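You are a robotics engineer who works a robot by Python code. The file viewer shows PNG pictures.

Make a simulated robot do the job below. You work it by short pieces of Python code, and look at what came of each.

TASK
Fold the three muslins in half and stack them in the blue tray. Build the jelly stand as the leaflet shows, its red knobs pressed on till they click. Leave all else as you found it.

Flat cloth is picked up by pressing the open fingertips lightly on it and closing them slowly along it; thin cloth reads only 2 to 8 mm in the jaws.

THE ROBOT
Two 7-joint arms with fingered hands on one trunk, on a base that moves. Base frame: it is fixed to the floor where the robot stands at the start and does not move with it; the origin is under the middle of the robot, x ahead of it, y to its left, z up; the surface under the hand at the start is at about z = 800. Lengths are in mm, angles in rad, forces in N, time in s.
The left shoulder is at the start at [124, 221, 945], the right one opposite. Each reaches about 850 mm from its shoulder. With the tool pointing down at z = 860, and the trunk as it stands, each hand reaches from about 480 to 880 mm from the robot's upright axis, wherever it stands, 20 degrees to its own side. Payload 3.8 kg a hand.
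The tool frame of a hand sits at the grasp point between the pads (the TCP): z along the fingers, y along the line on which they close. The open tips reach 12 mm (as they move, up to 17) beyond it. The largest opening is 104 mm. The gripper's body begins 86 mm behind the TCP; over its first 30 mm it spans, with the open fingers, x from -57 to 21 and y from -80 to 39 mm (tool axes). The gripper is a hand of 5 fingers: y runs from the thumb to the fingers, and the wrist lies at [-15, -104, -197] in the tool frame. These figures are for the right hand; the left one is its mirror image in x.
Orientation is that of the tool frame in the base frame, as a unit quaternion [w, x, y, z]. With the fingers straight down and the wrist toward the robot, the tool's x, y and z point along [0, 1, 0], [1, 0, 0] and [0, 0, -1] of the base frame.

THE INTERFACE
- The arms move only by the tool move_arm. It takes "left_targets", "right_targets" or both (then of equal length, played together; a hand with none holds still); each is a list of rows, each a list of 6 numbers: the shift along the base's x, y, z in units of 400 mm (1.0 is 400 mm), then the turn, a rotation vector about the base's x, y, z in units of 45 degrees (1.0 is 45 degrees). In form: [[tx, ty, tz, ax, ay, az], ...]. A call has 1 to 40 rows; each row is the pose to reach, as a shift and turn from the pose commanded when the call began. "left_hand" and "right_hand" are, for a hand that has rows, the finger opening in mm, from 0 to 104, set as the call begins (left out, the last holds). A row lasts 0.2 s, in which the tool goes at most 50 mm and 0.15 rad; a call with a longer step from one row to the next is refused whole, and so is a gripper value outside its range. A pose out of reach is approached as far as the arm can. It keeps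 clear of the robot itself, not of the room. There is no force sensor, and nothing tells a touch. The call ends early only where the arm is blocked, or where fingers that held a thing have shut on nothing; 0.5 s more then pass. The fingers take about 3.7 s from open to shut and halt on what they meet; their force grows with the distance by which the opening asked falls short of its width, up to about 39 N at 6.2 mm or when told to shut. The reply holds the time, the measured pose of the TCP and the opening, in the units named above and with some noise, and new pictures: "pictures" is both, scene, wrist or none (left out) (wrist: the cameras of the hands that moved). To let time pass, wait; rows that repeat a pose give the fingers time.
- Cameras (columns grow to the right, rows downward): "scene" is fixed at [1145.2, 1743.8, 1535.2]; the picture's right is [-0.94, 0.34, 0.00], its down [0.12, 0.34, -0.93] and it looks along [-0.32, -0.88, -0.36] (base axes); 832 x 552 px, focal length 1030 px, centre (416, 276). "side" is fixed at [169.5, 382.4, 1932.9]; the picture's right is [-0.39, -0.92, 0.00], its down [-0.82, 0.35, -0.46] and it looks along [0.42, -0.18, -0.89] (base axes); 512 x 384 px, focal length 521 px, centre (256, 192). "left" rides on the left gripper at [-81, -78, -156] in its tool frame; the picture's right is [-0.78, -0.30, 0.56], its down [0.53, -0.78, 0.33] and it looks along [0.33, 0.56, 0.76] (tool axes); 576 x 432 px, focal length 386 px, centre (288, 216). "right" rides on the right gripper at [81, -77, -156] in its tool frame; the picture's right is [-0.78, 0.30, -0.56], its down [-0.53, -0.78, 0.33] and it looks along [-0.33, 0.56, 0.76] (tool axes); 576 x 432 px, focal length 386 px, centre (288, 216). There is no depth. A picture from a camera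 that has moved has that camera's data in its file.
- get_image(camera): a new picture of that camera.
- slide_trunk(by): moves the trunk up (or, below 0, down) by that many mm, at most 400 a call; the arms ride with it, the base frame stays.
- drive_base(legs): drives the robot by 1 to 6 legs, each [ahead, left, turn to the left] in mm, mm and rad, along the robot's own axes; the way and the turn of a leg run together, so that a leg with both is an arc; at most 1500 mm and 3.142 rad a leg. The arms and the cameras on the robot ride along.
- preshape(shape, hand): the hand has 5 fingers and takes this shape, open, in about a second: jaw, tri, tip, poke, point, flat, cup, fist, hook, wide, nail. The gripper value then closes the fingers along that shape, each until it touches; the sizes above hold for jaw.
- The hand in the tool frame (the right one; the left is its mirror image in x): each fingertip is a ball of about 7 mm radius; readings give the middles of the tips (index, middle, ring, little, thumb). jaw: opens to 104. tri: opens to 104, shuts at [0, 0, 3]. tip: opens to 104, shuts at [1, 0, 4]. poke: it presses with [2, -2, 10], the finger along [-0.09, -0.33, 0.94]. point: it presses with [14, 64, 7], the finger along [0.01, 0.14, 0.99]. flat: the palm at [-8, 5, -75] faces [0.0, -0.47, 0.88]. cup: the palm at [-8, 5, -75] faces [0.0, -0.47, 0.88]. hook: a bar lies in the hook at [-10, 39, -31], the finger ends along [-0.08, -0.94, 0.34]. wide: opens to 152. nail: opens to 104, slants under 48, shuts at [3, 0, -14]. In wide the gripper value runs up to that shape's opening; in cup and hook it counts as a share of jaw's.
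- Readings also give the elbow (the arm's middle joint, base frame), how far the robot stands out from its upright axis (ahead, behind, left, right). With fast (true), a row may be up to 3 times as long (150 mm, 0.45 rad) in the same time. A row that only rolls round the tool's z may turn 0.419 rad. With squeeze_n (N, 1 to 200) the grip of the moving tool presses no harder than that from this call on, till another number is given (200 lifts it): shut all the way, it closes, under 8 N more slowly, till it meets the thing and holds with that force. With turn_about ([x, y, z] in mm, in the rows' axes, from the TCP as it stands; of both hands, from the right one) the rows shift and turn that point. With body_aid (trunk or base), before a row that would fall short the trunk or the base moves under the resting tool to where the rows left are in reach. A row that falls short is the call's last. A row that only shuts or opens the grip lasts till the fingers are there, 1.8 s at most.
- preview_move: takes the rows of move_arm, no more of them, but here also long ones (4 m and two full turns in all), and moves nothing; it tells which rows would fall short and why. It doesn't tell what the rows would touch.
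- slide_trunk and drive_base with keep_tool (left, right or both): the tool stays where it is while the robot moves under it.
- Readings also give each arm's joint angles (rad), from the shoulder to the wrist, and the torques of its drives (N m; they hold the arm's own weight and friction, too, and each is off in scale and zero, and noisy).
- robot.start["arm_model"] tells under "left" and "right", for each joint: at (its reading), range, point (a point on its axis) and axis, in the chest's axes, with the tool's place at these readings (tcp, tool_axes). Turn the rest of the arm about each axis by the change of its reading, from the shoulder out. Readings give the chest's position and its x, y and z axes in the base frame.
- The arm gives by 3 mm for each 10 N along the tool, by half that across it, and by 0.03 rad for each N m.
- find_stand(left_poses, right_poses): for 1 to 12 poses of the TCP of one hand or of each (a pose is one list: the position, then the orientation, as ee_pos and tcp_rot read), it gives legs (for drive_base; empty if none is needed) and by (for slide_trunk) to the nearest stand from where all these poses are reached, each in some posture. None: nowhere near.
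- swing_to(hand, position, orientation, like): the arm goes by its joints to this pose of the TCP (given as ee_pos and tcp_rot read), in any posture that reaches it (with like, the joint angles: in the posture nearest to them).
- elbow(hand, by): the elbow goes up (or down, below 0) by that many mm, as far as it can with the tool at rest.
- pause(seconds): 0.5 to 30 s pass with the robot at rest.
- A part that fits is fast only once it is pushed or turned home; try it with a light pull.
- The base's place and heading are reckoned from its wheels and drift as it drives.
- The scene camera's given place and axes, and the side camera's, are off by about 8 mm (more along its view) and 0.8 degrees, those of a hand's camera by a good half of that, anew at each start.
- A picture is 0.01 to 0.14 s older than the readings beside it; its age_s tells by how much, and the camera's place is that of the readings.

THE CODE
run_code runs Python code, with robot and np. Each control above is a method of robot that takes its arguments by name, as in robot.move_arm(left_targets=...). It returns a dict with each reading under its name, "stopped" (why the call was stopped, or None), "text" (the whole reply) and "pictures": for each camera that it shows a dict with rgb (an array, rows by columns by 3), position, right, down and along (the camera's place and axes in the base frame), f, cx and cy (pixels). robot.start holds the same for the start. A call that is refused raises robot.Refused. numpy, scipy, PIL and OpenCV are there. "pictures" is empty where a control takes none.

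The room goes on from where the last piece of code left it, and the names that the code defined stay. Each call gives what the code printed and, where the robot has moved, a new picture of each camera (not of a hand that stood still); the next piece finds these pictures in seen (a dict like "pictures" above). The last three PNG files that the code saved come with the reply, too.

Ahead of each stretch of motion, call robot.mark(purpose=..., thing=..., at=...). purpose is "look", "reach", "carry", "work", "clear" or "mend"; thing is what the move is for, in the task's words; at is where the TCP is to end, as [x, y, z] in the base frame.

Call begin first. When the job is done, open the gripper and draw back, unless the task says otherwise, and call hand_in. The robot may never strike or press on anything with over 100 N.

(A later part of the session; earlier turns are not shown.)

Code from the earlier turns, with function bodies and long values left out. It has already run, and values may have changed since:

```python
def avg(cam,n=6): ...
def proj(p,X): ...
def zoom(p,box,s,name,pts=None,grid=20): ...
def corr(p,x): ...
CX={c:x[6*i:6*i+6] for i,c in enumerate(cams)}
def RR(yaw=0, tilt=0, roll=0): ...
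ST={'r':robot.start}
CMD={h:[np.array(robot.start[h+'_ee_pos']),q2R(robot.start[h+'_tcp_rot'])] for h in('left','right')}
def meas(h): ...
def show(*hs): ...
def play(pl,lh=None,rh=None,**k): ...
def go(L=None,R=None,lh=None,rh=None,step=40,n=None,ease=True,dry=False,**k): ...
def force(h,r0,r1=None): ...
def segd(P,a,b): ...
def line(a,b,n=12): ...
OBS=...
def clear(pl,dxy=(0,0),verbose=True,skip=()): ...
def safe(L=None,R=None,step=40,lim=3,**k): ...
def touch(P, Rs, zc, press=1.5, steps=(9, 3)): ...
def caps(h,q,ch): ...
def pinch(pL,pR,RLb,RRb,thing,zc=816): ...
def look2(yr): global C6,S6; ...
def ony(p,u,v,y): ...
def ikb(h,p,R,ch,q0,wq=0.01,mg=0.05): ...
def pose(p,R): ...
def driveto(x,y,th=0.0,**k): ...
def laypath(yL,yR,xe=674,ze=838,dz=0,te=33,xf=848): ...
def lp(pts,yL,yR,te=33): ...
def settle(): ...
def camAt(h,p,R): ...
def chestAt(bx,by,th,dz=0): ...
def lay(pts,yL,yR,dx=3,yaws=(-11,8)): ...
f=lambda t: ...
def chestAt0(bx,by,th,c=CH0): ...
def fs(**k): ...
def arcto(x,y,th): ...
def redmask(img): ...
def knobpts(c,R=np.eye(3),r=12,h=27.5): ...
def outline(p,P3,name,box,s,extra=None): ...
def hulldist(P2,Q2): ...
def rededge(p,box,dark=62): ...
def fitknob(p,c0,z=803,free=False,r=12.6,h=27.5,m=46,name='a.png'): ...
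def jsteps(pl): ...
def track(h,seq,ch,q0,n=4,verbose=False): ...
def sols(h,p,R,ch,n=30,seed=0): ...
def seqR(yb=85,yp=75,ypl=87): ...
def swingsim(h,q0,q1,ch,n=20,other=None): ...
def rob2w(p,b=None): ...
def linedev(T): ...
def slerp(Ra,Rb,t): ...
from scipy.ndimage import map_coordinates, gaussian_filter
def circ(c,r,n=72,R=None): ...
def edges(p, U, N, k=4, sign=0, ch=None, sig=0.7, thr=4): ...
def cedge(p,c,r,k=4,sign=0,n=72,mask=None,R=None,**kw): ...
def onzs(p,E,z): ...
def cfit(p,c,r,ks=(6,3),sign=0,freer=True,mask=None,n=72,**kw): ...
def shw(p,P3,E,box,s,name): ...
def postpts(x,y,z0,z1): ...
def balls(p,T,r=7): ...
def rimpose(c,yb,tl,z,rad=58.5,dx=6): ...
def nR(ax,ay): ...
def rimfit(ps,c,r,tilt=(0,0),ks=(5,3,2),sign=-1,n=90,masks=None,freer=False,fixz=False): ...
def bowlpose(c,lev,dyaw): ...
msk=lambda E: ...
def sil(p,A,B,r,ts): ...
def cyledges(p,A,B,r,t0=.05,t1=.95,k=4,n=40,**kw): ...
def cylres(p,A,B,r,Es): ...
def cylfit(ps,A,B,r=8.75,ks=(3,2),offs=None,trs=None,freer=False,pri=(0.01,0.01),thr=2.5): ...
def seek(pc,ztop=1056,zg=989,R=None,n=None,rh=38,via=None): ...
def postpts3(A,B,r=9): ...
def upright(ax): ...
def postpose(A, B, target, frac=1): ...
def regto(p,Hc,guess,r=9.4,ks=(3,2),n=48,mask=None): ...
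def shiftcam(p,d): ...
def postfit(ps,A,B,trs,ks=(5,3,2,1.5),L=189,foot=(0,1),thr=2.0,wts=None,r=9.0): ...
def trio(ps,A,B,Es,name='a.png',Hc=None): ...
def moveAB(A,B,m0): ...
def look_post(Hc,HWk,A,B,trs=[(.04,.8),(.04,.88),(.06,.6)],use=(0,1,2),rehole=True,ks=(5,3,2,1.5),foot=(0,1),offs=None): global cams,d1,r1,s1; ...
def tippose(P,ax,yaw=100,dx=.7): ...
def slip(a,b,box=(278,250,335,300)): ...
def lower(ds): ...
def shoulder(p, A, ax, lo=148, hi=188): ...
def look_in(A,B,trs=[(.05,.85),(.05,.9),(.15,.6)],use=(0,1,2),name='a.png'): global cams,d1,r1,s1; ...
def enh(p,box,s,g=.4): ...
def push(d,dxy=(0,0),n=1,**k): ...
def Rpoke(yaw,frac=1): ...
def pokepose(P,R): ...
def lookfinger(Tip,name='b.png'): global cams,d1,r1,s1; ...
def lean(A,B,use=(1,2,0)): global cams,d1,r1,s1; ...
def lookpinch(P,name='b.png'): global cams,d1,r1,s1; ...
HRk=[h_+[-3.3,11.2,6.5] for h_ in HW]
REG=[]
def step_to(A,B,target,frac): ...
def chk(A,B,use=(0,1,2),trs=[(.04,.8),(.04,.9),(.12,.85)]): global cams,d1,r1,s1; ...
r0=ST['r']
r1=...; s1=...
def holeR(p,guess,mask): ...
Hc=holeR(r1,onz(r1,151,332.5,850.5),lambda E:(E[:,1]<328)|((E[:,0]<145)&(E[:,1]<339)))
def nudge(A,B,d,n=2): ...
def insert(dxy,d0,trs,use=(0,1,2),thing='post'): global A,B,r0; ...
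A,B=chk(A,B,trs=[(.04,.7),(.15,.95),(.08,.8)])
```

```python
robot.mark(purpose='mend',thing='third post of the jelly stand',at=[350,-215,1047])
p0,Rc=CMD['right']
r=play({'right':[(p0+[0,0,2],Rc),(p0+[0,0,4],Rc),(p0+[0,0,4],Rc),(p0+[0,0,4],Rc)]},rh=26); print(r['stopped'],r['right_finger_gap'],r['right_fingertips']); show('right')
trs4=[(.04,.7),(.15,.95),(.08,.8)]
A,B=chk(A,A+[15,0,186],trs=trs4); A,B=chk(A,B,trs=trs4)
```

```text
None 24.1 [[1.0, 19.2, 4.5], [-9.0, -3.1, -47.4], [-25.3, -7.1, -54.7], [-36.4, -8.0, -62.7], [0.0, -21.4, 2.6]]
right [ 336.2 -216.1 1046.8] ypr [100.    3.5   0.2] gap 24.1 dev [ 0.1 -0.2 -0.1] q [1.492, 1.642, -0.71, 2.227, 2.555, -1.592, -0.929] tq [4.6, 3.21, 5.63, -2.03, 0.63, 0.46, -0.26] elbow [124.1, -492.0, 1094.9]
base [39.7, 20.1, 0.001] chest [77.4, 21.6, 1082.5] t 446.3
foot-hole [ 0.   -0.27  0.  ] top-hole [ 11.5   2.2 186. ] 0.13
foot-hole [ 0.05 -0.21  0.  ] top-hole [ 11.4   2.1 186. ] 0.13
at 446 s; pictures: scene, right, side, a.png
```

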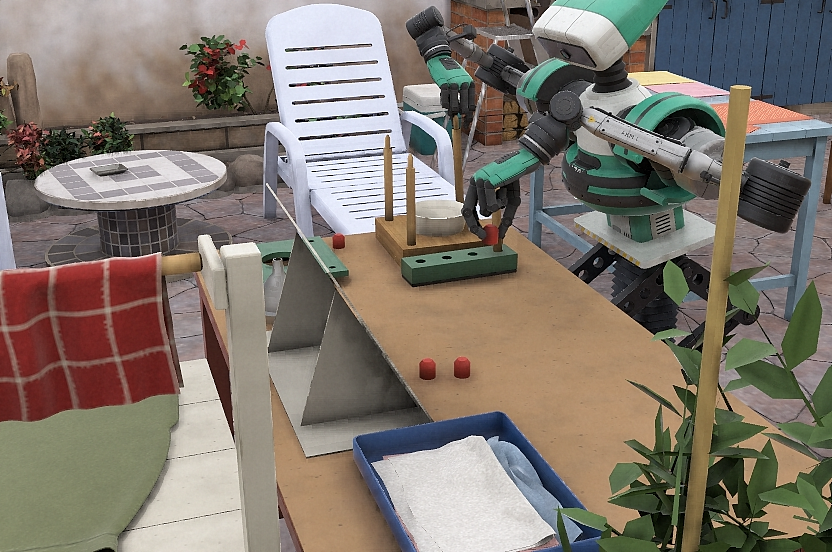

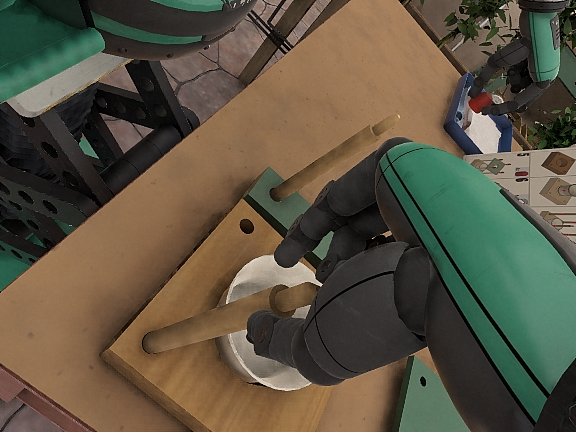

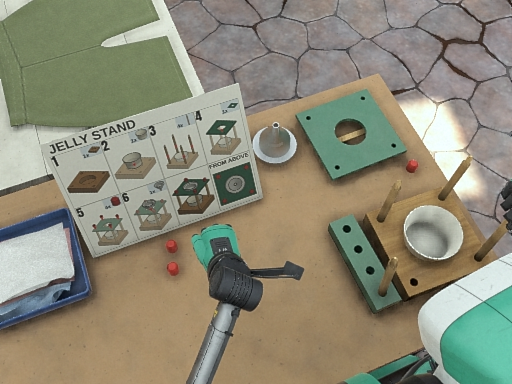

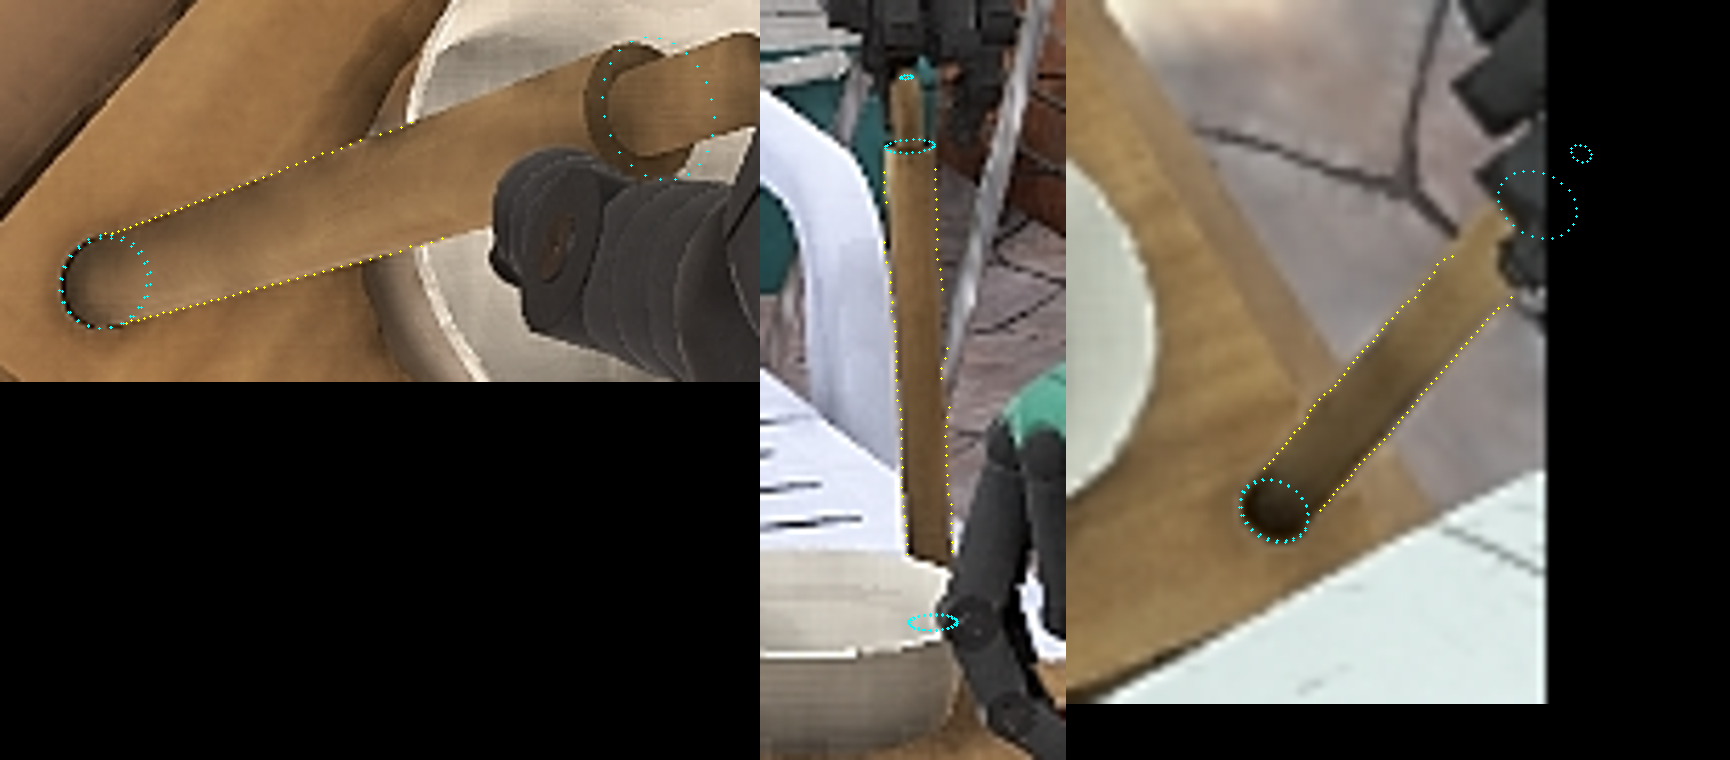

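```python
def shoulderR(p,guess,ax):
    x,res,Es=rimfit([p],guess,9.05,(-ax[1],ax[0]),ks=(6,4),sign=0,n=72,fixz=True) if False else (None,None,None)
    g=p['rgb'].astype(float); gs=gaussian_filter(g,(.7,.7,0)); G=np.sqrt((np.gradient(gs,axis=1)**2+np.gradient(gs,axis=0)**2).mean(2))
    C=circ([0,0,0],9.05,72,nR(-ax[1],ax[0])); best=[]
    for dx in np.arange(-6,6.01,.25):
        for dy in np.arange(-6,6.01,.25):
            U=proj(p,C+guess+[dx,dy,0]); best.append((np.minimum(map_coordinates(G,[U[:,1],U[:,0]],order=1),9).mean(),dx,dy))
    b=max(best); return guess+[b[1],b[2],0]
ax=(B-A)/np.linalg.norm(B-A); Sh=shoulderR(r1,np.r_[B[:2],1036.3],ax); print(Sh)
Rt=RR(100,1.5,1.5); tg=(Sh+ax*5.9-Rt@[0.7,-0.7,3.3],Rt); print(tg[0])
r=go(R=[tg],n=3); print(r['right_fingertips'])
r1=corr(avg('right',4),CX['right']); Sh2=shoulderR(r1,Sh,ax); p0,R=meas('right'); print('tenon in tool',((Sh2+ax*5.9-p0)@R).round(1))
lookpinch(Sh2+26*ax)
```

```text
[ 344.63 -214.58 1036.3 ]
[ 345.65693222 -213.76674545 1045.48635015]
[[0.0, 20.1, 4.2], [-9.0, -3.1, -47.4], [-25.3, -7.1, -54.7], [-36.4, -8.0, -62.7], [0.0, -21.4, 2.6]]
tenon in tool [-0.6 -0.9  3.2]
at 447 s; pictures: scene, right, side, b.png
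```

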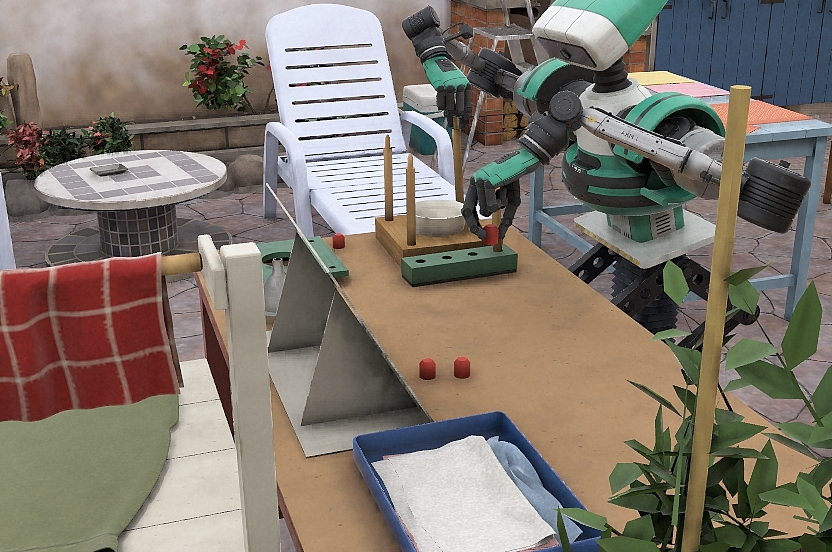

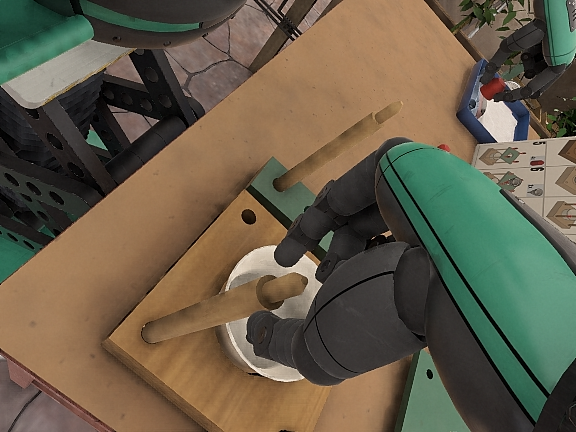

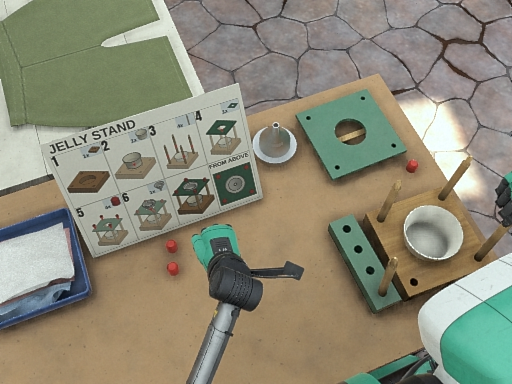

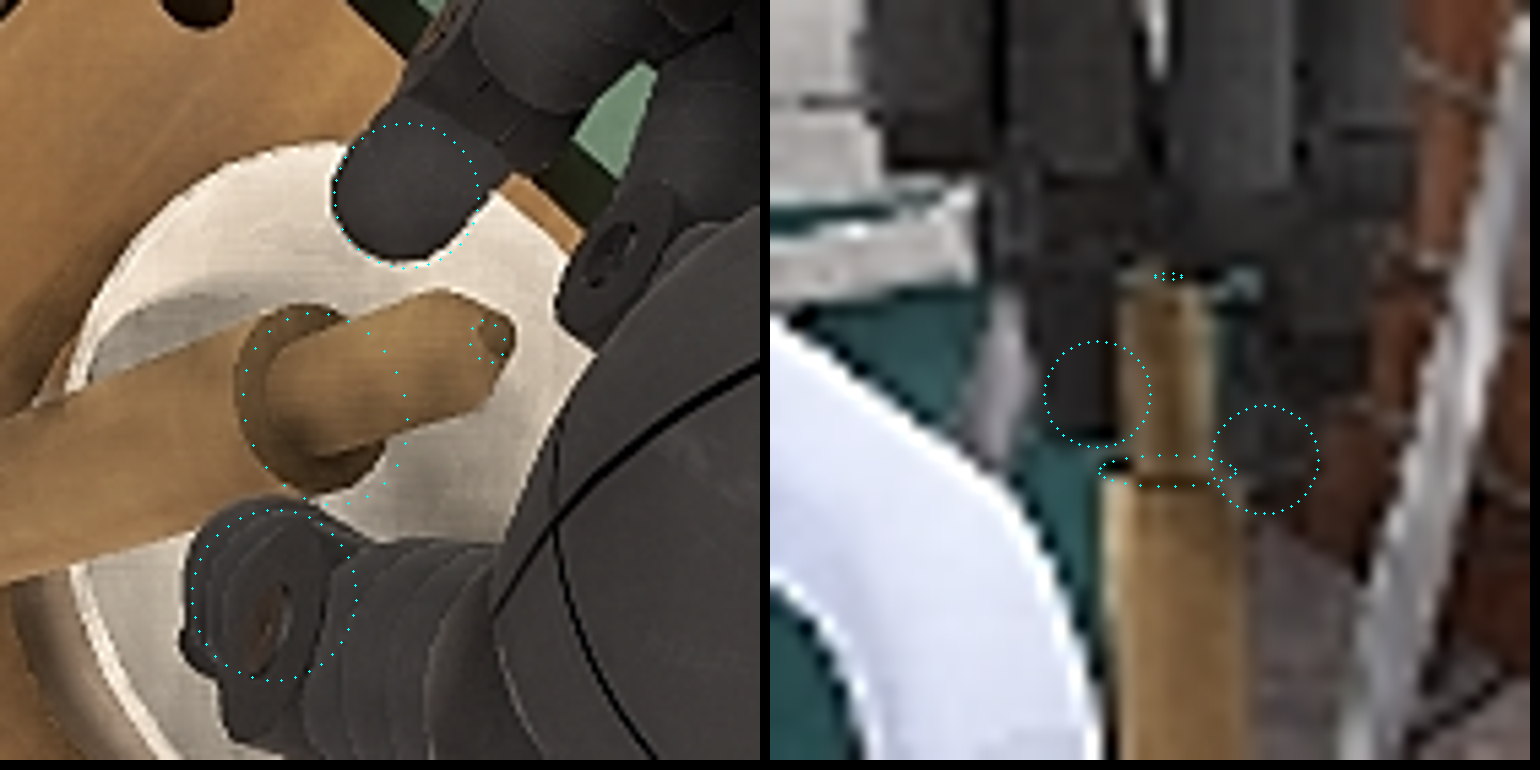

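```python
import inspect
names=['push','nudge','step_to','postpose','moveAB','insert','go','hold','plan','play','force','chk','postfit','trio','settle','sync','upd','meas','show','safe','prev','postpts','shoulderR','lookpinch','lean','RR','Rpoke','tri','zoom','osave','corr','avg','onz','proj','holeR','regto','fitknob','knobpts','look_in','track','sols','swingsim']
robot.mark(purpose='mend',thing='post',at=[334,-216,1045])
p0,Rc=CMD['right']
r=play({'right':[(p0+[.5,0,0],Rc)]*4},rh=0,squeeze_n=8)
print(r['stopped'],r['right_finger_gap'],r['right_fingertips'][0],r['right_fingertips'][4],meas('right')[0])
A,B=chk(A,B,trs=trs4)
lookpinch(np.r_[B[:2]+[1.4,.3],1062])
```

```text
None 6.3 [0.9, 8.2, 4.0] [-0.1, -11.4, 3.1] [ 345.7 -213.8 1045.6]
foot-hole [-0.05 -0.09  0.  ] top-hole [ 11.4   3.1 186. ] 0.15
at 449 s; pictures: scene, right, side, a.png, b.png
```

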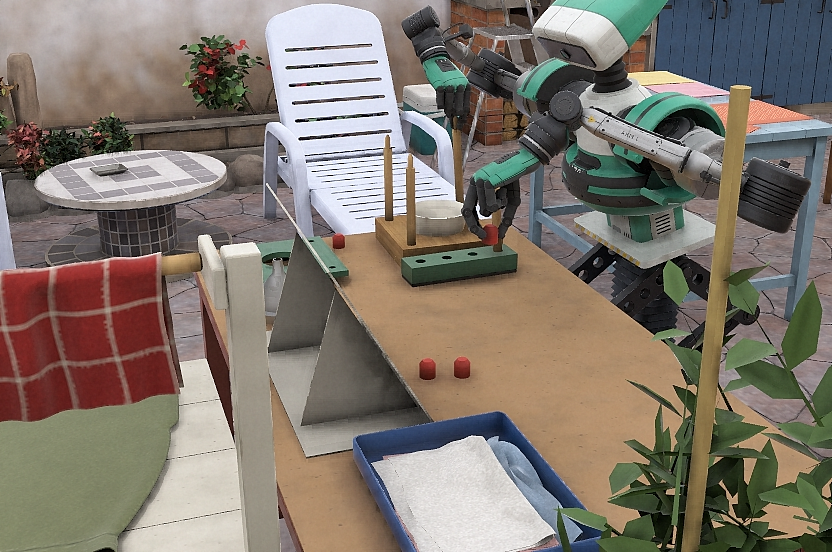

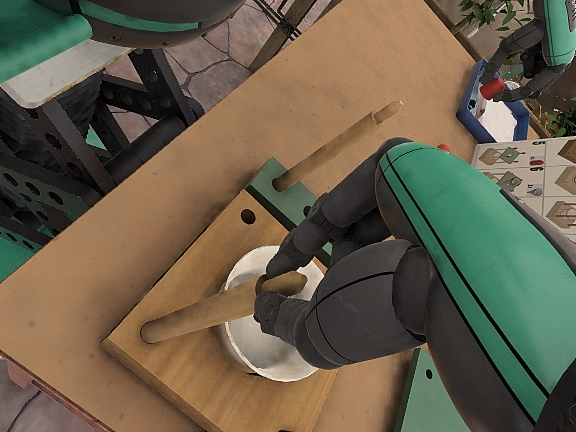

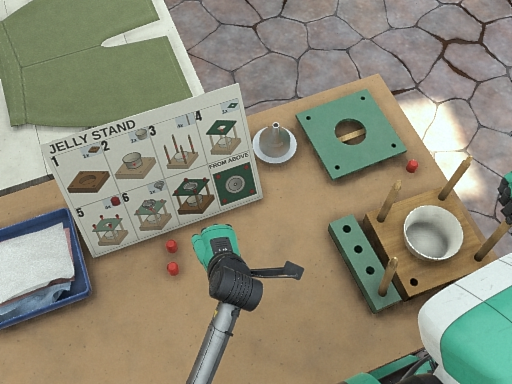

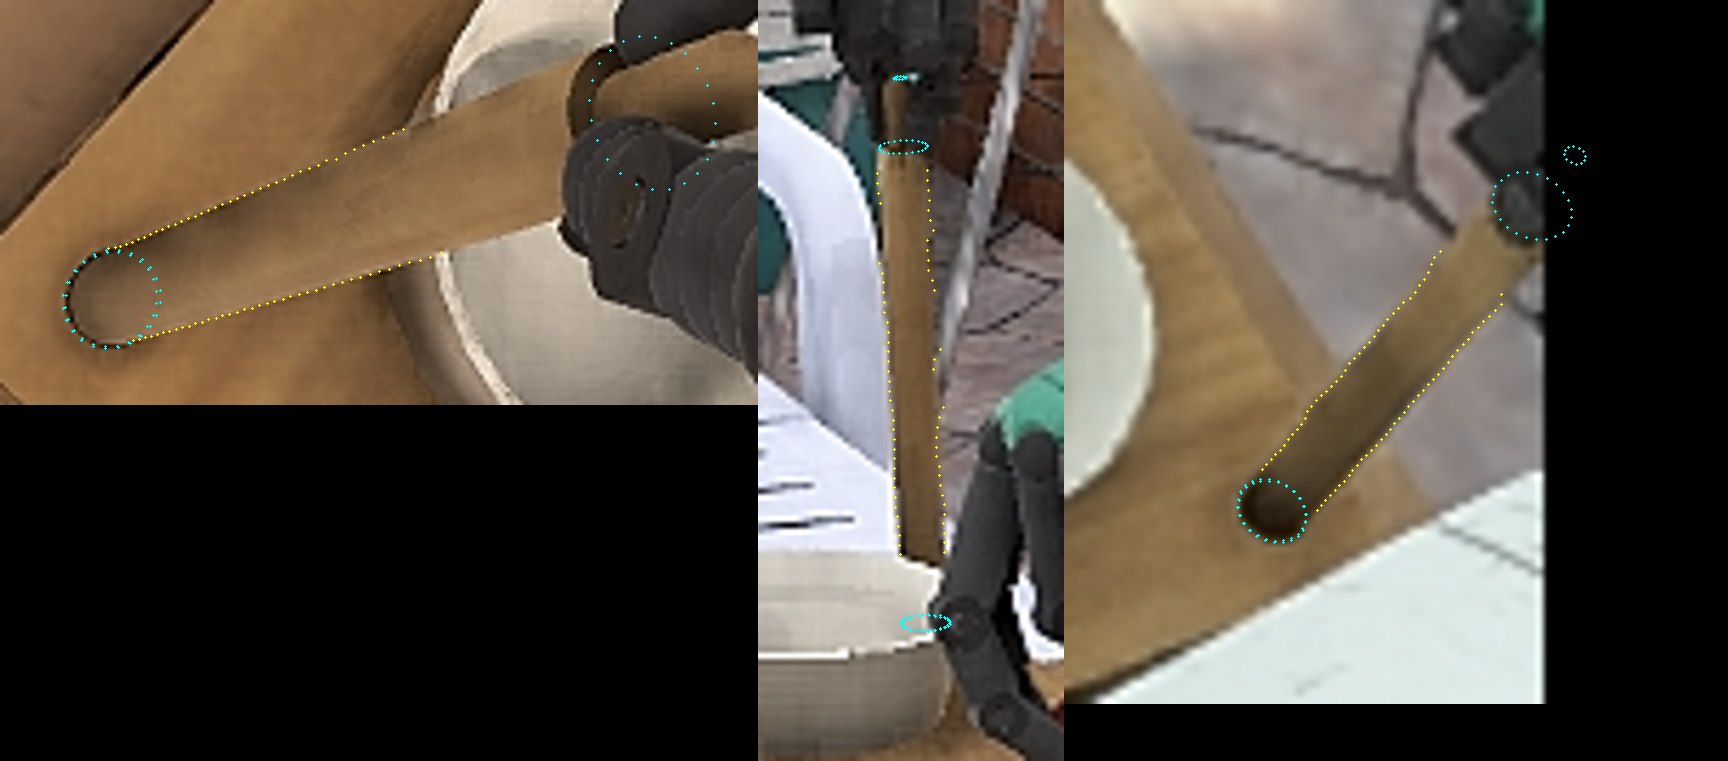

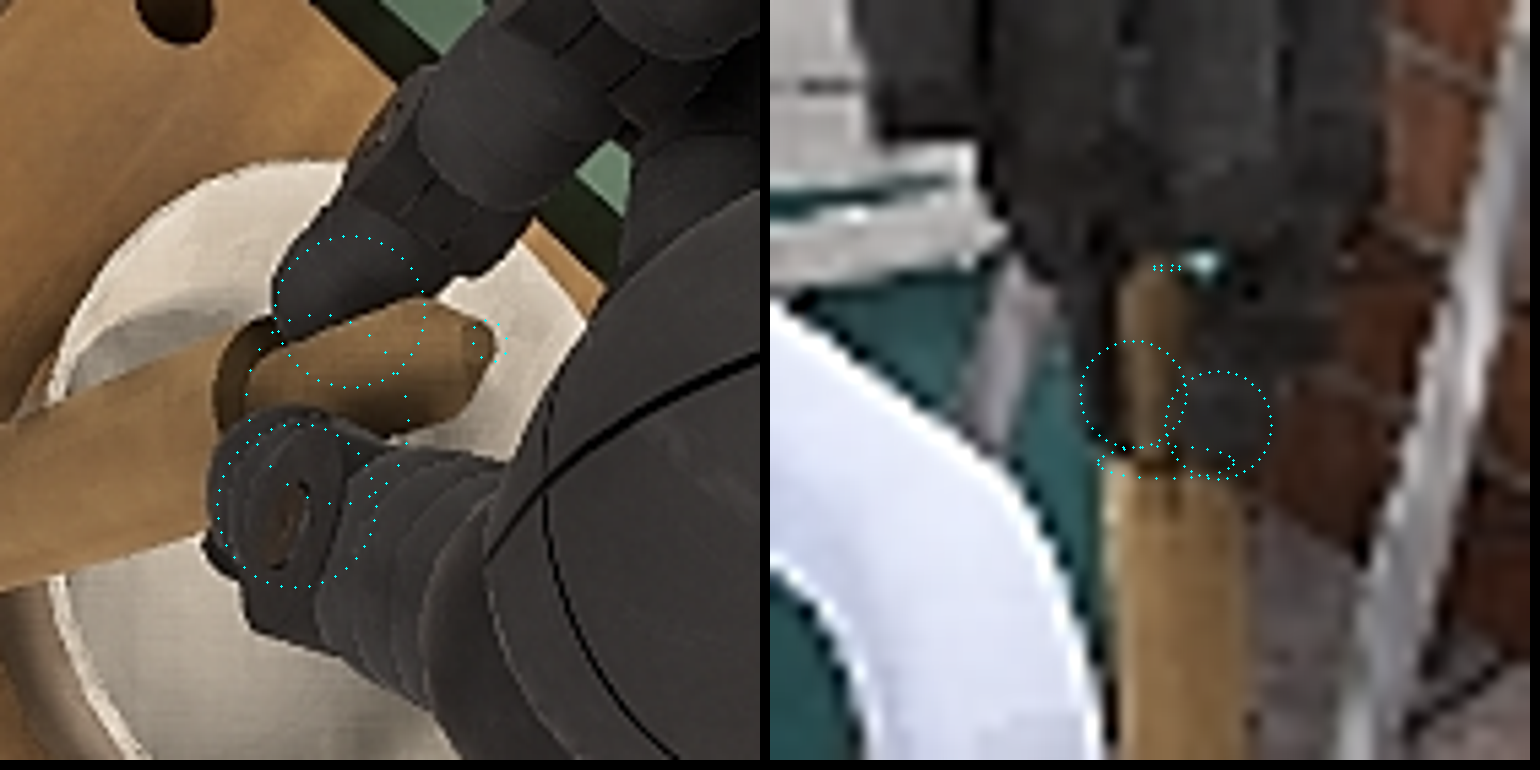

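```python
g=robot.get_image(camera='right'); print(g.keys()); print(g['text'][:900])
p0,R=meas('right')
ax=(B-A)/np.linalg.norm(B-A)
for z in (1034,1036.3,1038):
    S=shoulderR(r1,A+ax*(z-A[2])/ax[2],ax); print(z,S.round(2),(R.T@(S+ax*(1042-z)-p0)).round(1))
zoom(r1,(235,245,335,345),9,'a.png',grid=0)
```

```text
dict_keys(['stopped', 'text', 'taken', 'pictures'])
taken
1034 [ 346.26 -214.09 1034.  ] [-1.1 -0.4  3.6]
1036.3 [ 345.4  -215.55 1036.3 ] [ 0.1 -1.7  3.6]
1038 [ 345.   -216.52 1038.  ] [ 0.8 -2.6  3.6]
at 449 s; pictures: a.png
```

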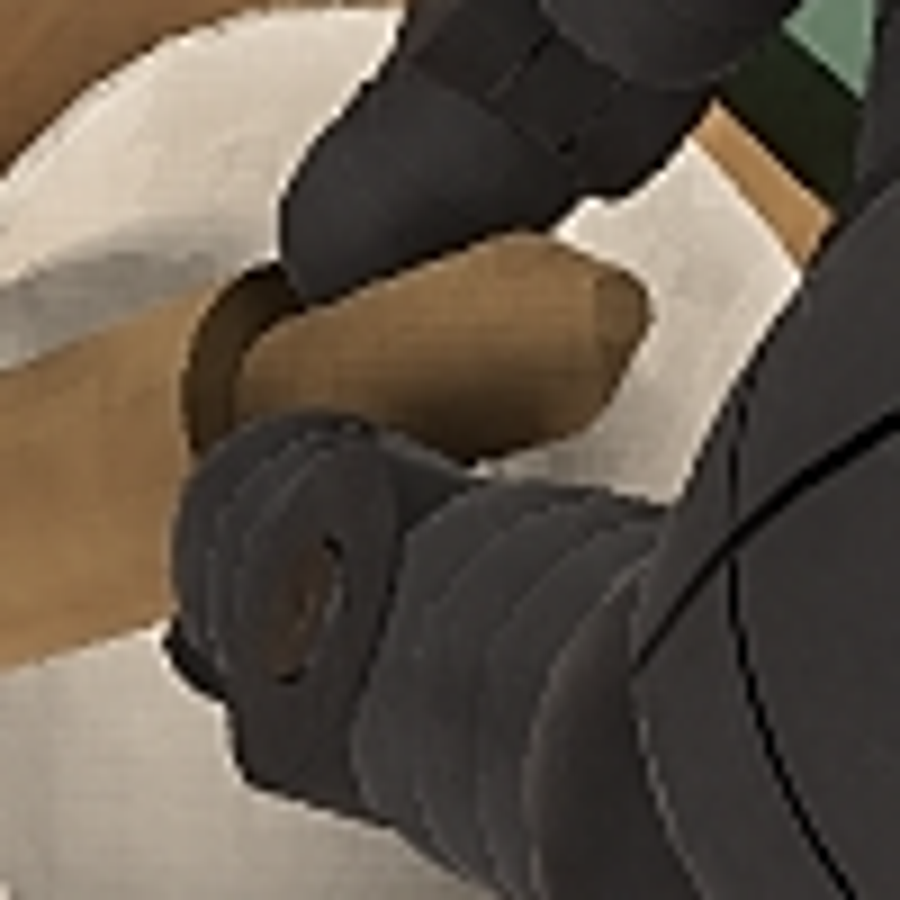

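```python
robot.mark(purpose='work',thing='post',at=[334,-216.5,1015])
r0=ST['r']
dv=push(2.0,(-11.7,-3.0),3)
A,B=chk(A,Hc+[0,0,186],trs=trs4)
zoom(r1,(235,245,335,345),7,'b.png',grid=0)
```

```text
None z 1044.5 dev [-0.5  0.3  1. ] gap 7.3 F [-0.  -0.5  5.7] slip (2, -1, 0.97) [0.9, 8.2, 4.0] [-0.1, -11.4, 3.1]
foot-hole [0.12 0.1  0.  ] top-hole [  0.4  -0.6 186. ] 0.15
at 451 s; pictures: scene, right, side, a.png, b.png
```

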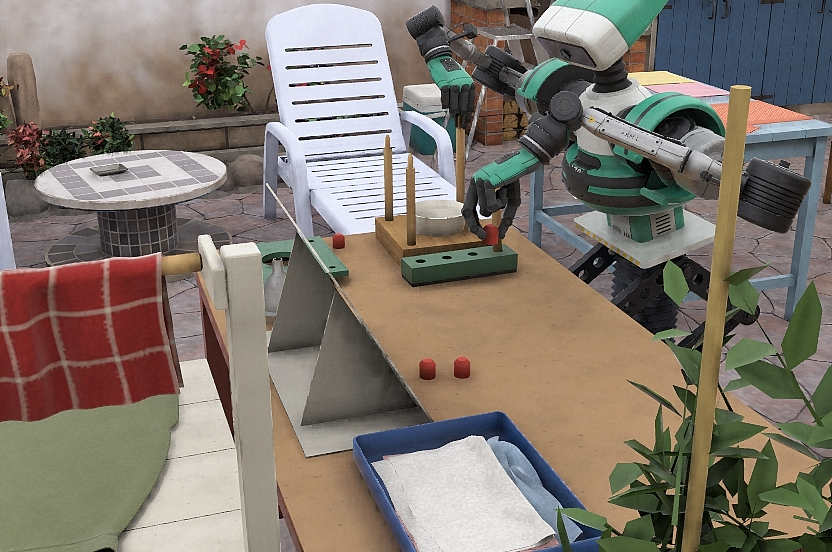

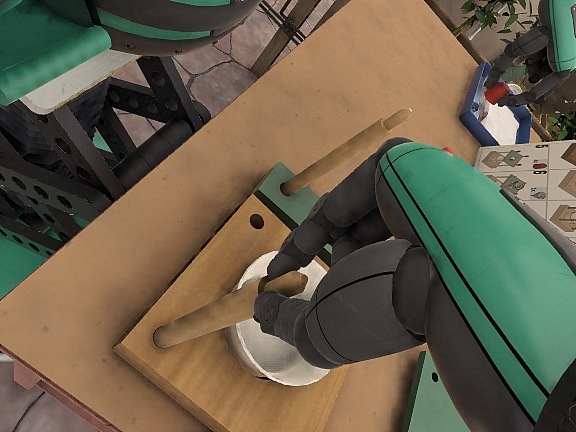

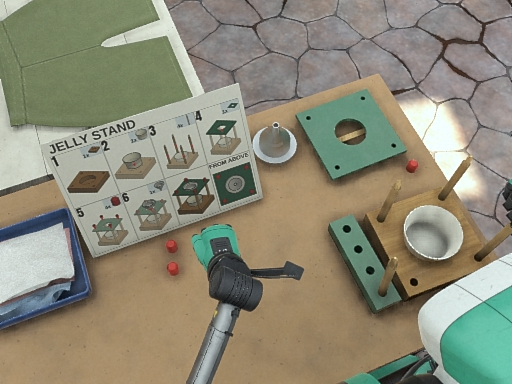

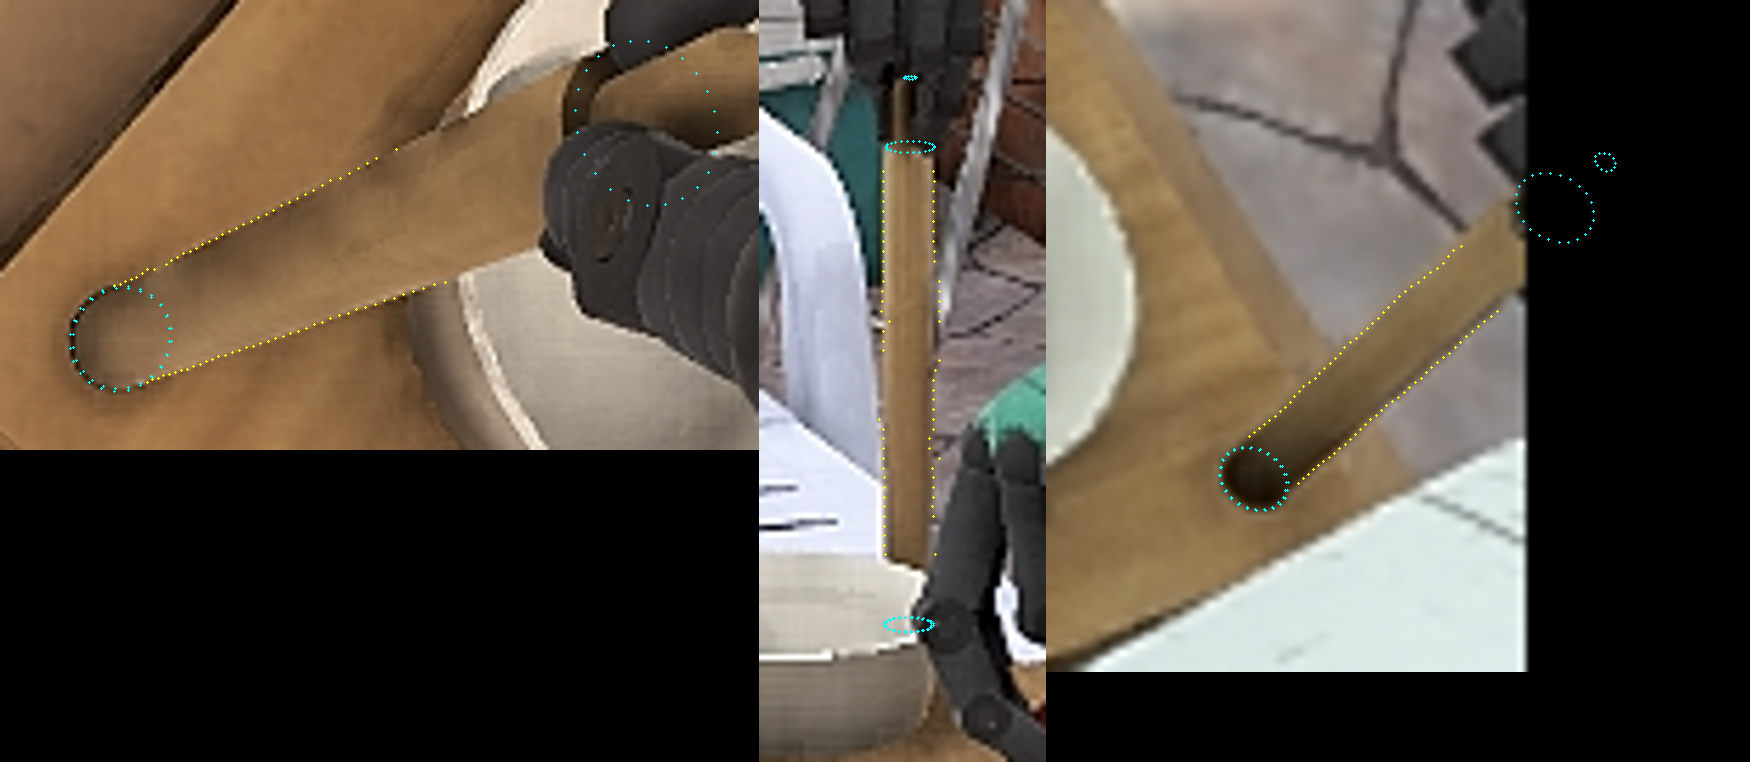

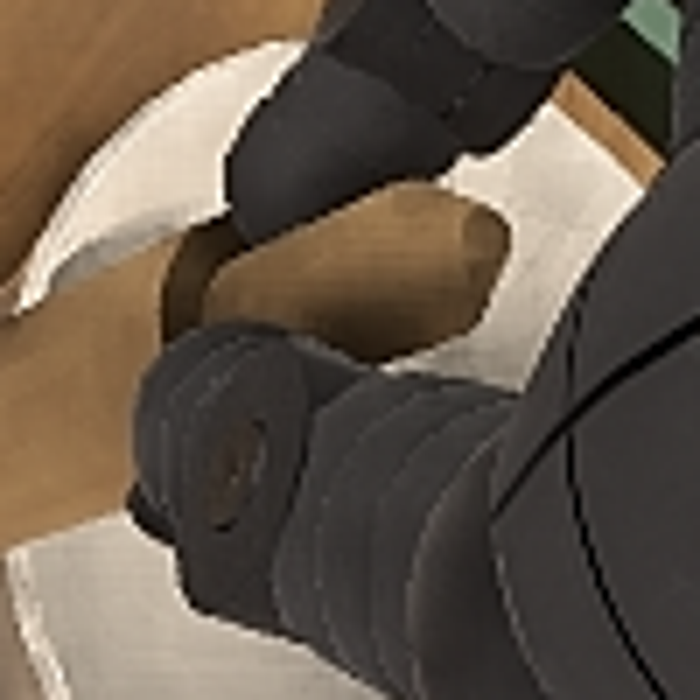

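```python
dv=push(10,(0.2,0.2),4,squeeze_n=10,rh=0)
if not ST['r']['stopped'] and ST['r']['right_finger_gap']>4:
    A,B=chk(A,Hc+[0,0,180],trs=trs4)
zoom(r1,(235,245,335,345),7,'b.png',grid=0)
```

```text
None z 1039.6 dev [-0.7  0.8  6.1] gap 6.3 F [ 0.3  1.2 17.4] slip (1, -1, 0.98) [2.4, 8.2, 4.3] [0.7, -11.3, 2.9]
foot-hole [-0.18 -0.62  0.  ] top-hole [  0.2   0.4 180. ] 0.15
at 452 s; pictures: scene, right, side, a.png, b.png
```

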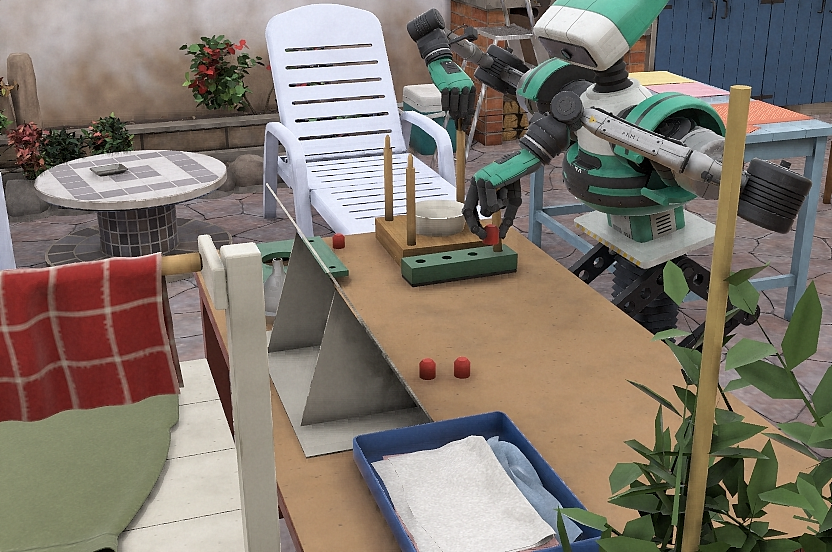

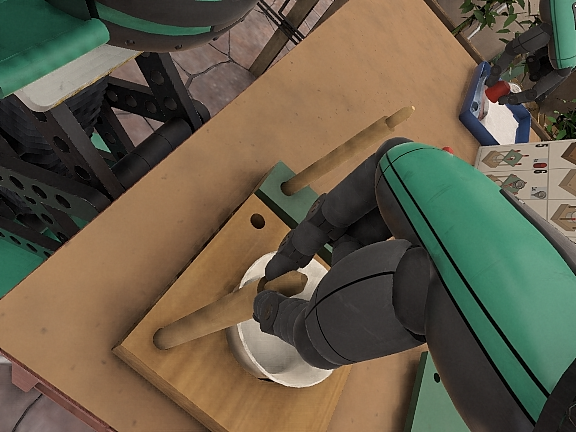

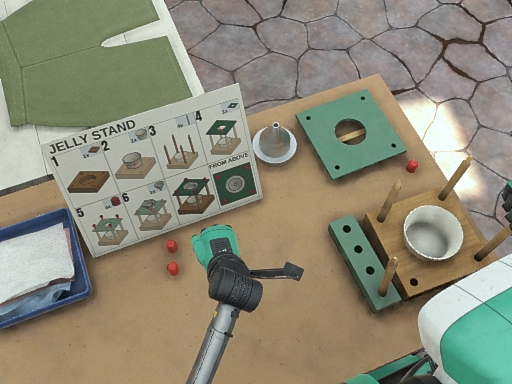

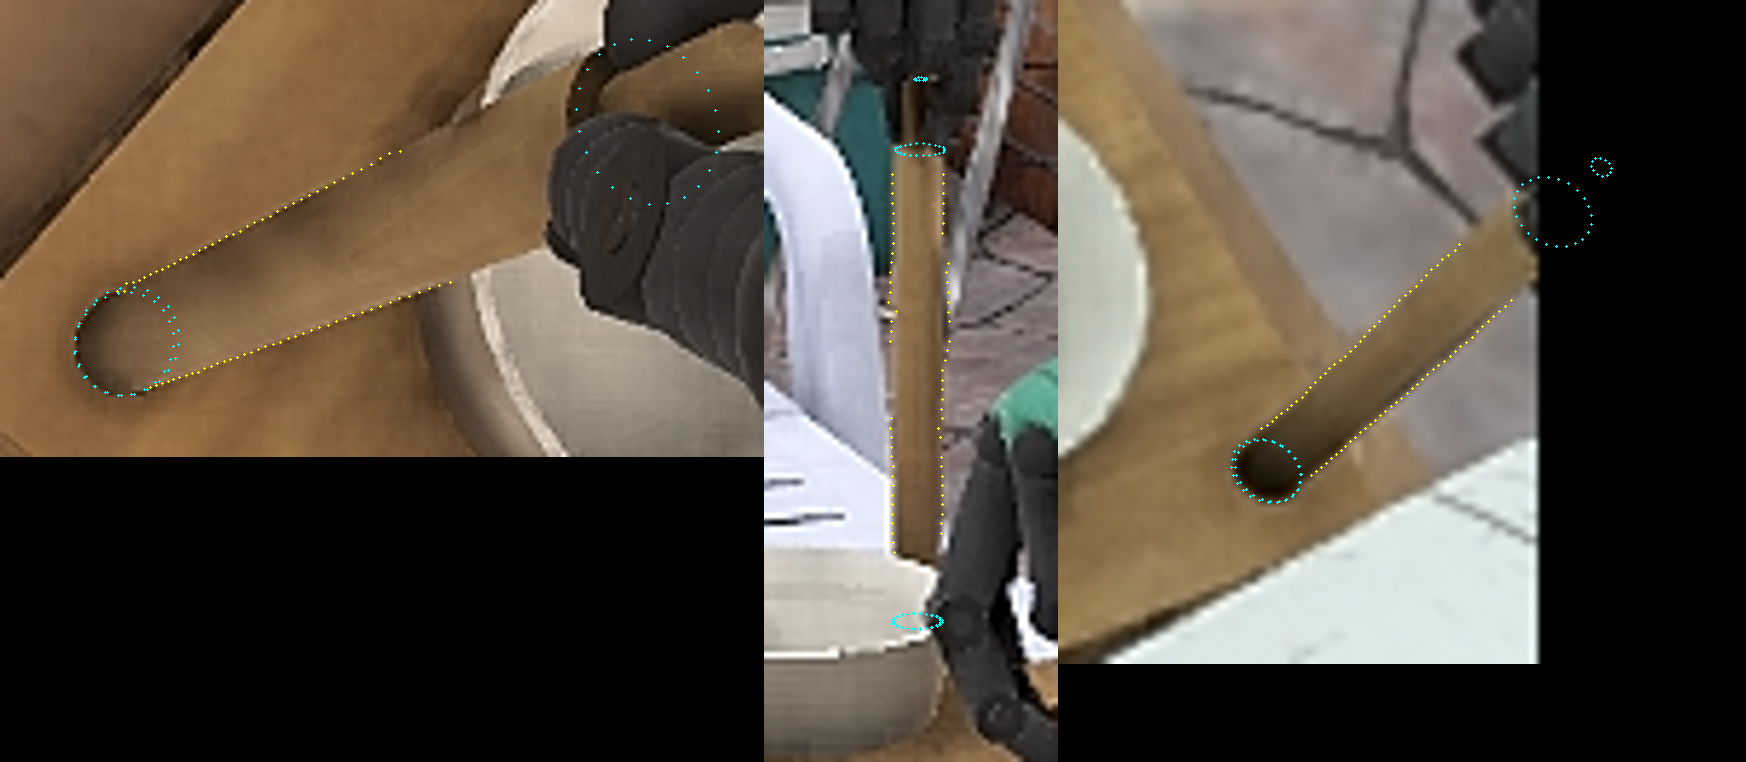

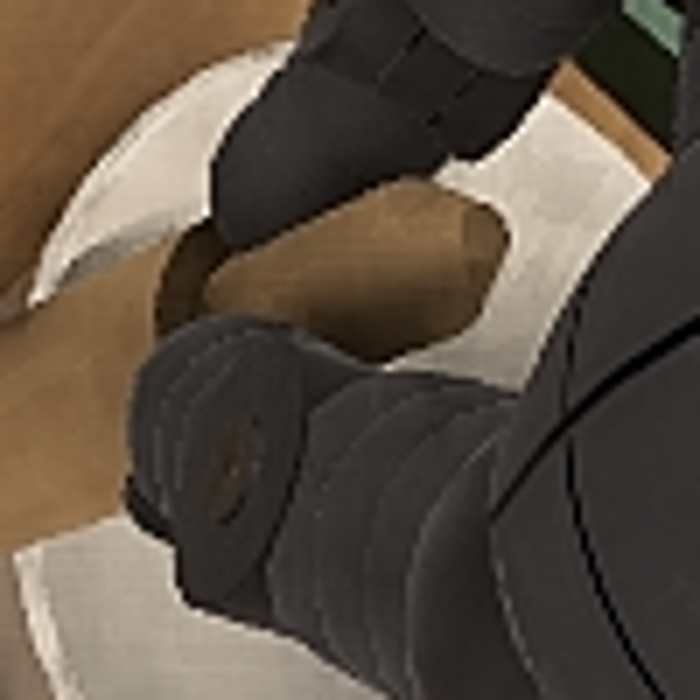

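```python
dv=push(CMD['right'][0][2]-1012.5,(0.2,0),6)
if not ST['r']['stopped'] and ST['r']['right_finger_gap']>3.5 and dv[2]<9.5:
    dv=push(8,(0.4,-.3),3)
lookpinch(np.r_[meas('right')[0]+[2,2,17.5]])
```

```text
None z 1020.0 dev [-0.9  0.6  7.5] gap 6.3 F [-0.2  0.2 21.3] slip (0, 1, 0.82) [2.4, 8.2, 4.3] [0.2, -10.7, 3.3]
None z 1013.1 dev [-1.4  1.   8.6] gap 6.3 F [-0.1  0.2 24.2] slip (0, 0, 0.96) [2.4, 8.2, 4.3] [0.2, -10.7, 3.3]
at 454 s; pictures: scene, right, side, b.png
```

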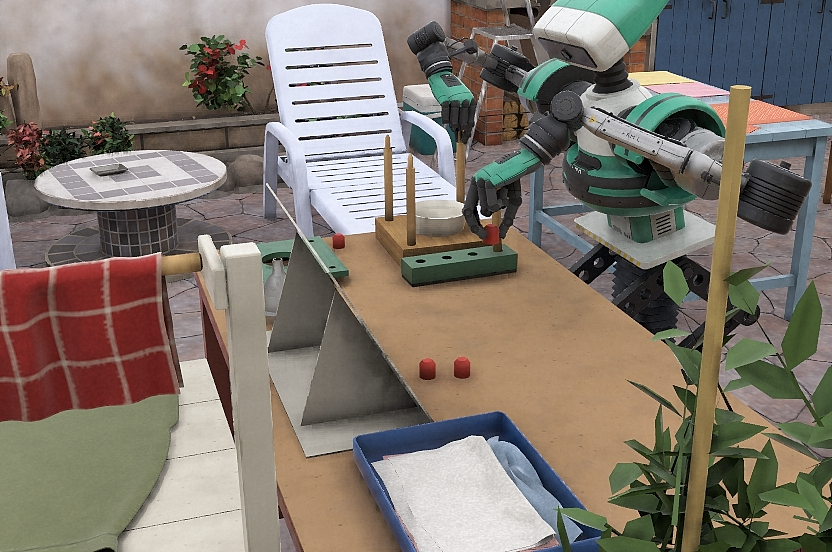

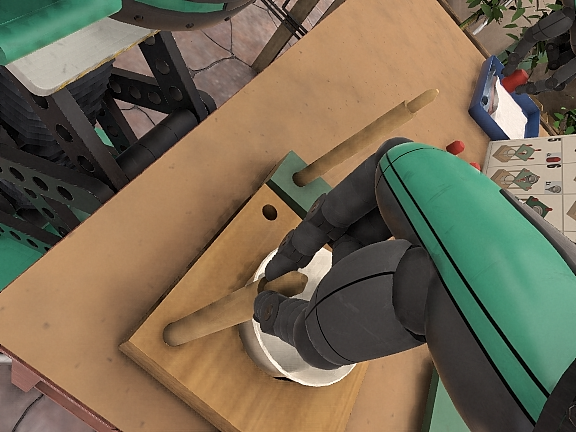

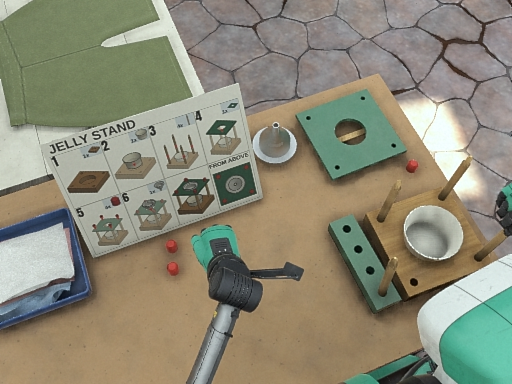

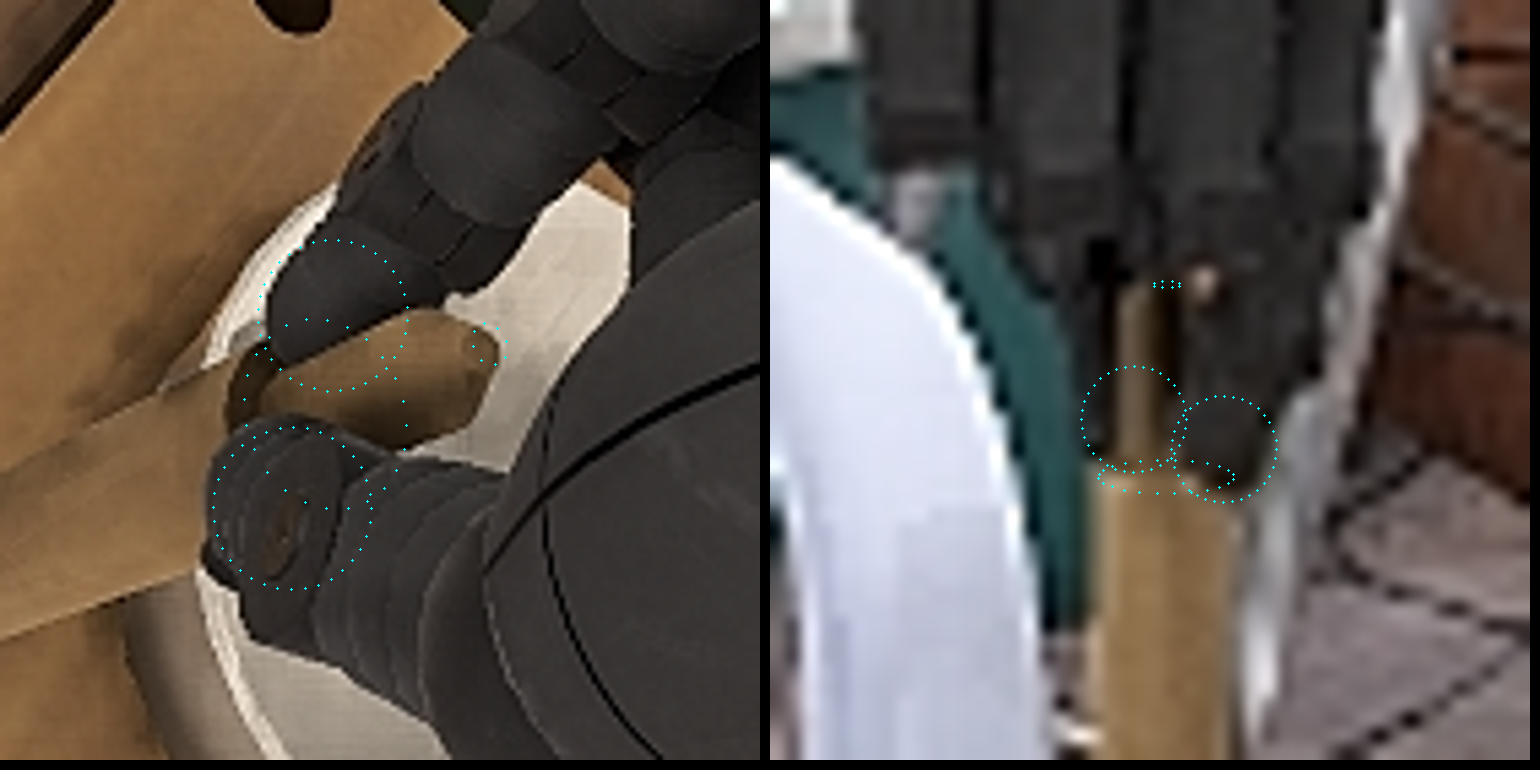

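```python
dv=push(3,(0.2,-.1),2)
```

```text
None z 1012.8 dev [-1.8  1.4 11.3] gap 6.7 F [-1.1  0.5 31.8] slip (0, 0, 1.0) [2.4, 8.2, 4.3] [0.2, -10.7, 3.3]
at 455 s; pictures: scene, side
```

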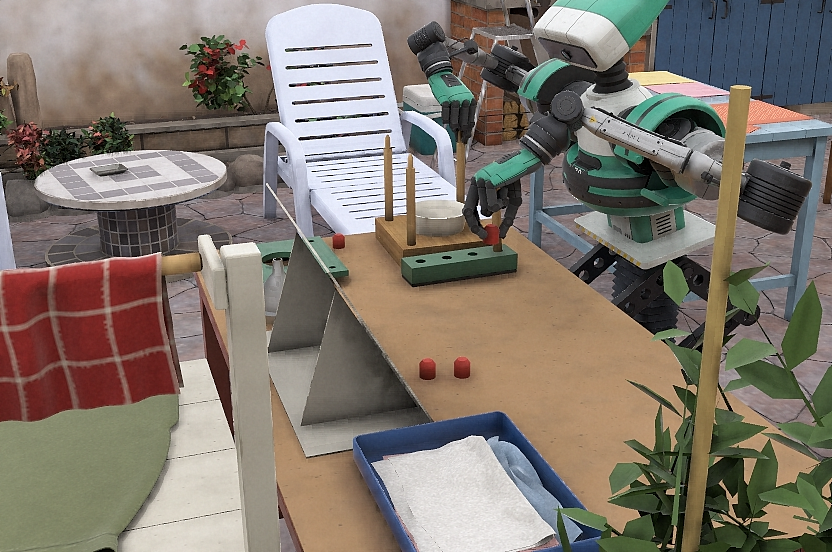

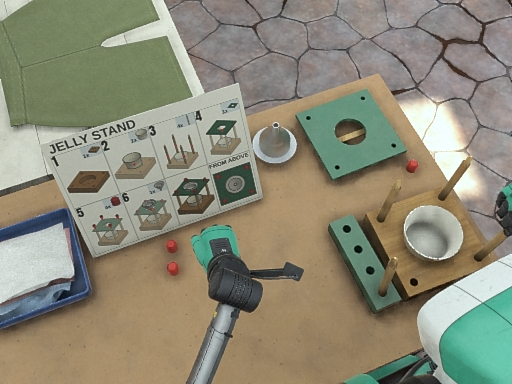

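```python
print({k:np.array(v).shape for k,v in OBS.items()})
print(np.array(OBS['posts'])[11::12])
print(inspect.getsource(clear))
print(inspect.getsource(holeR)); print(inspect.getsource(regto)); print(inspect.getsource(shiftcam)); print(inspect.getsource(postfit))
print(REG, HRk)
```

```text
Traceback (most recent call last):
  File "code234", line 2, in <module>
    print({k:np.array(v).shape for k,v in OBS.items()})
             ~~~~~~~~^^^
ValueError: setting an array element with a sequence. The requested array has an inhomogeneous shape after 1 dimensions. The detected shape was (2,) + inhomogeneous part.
at 455 s; pictures: none, as the robot has not moved
```

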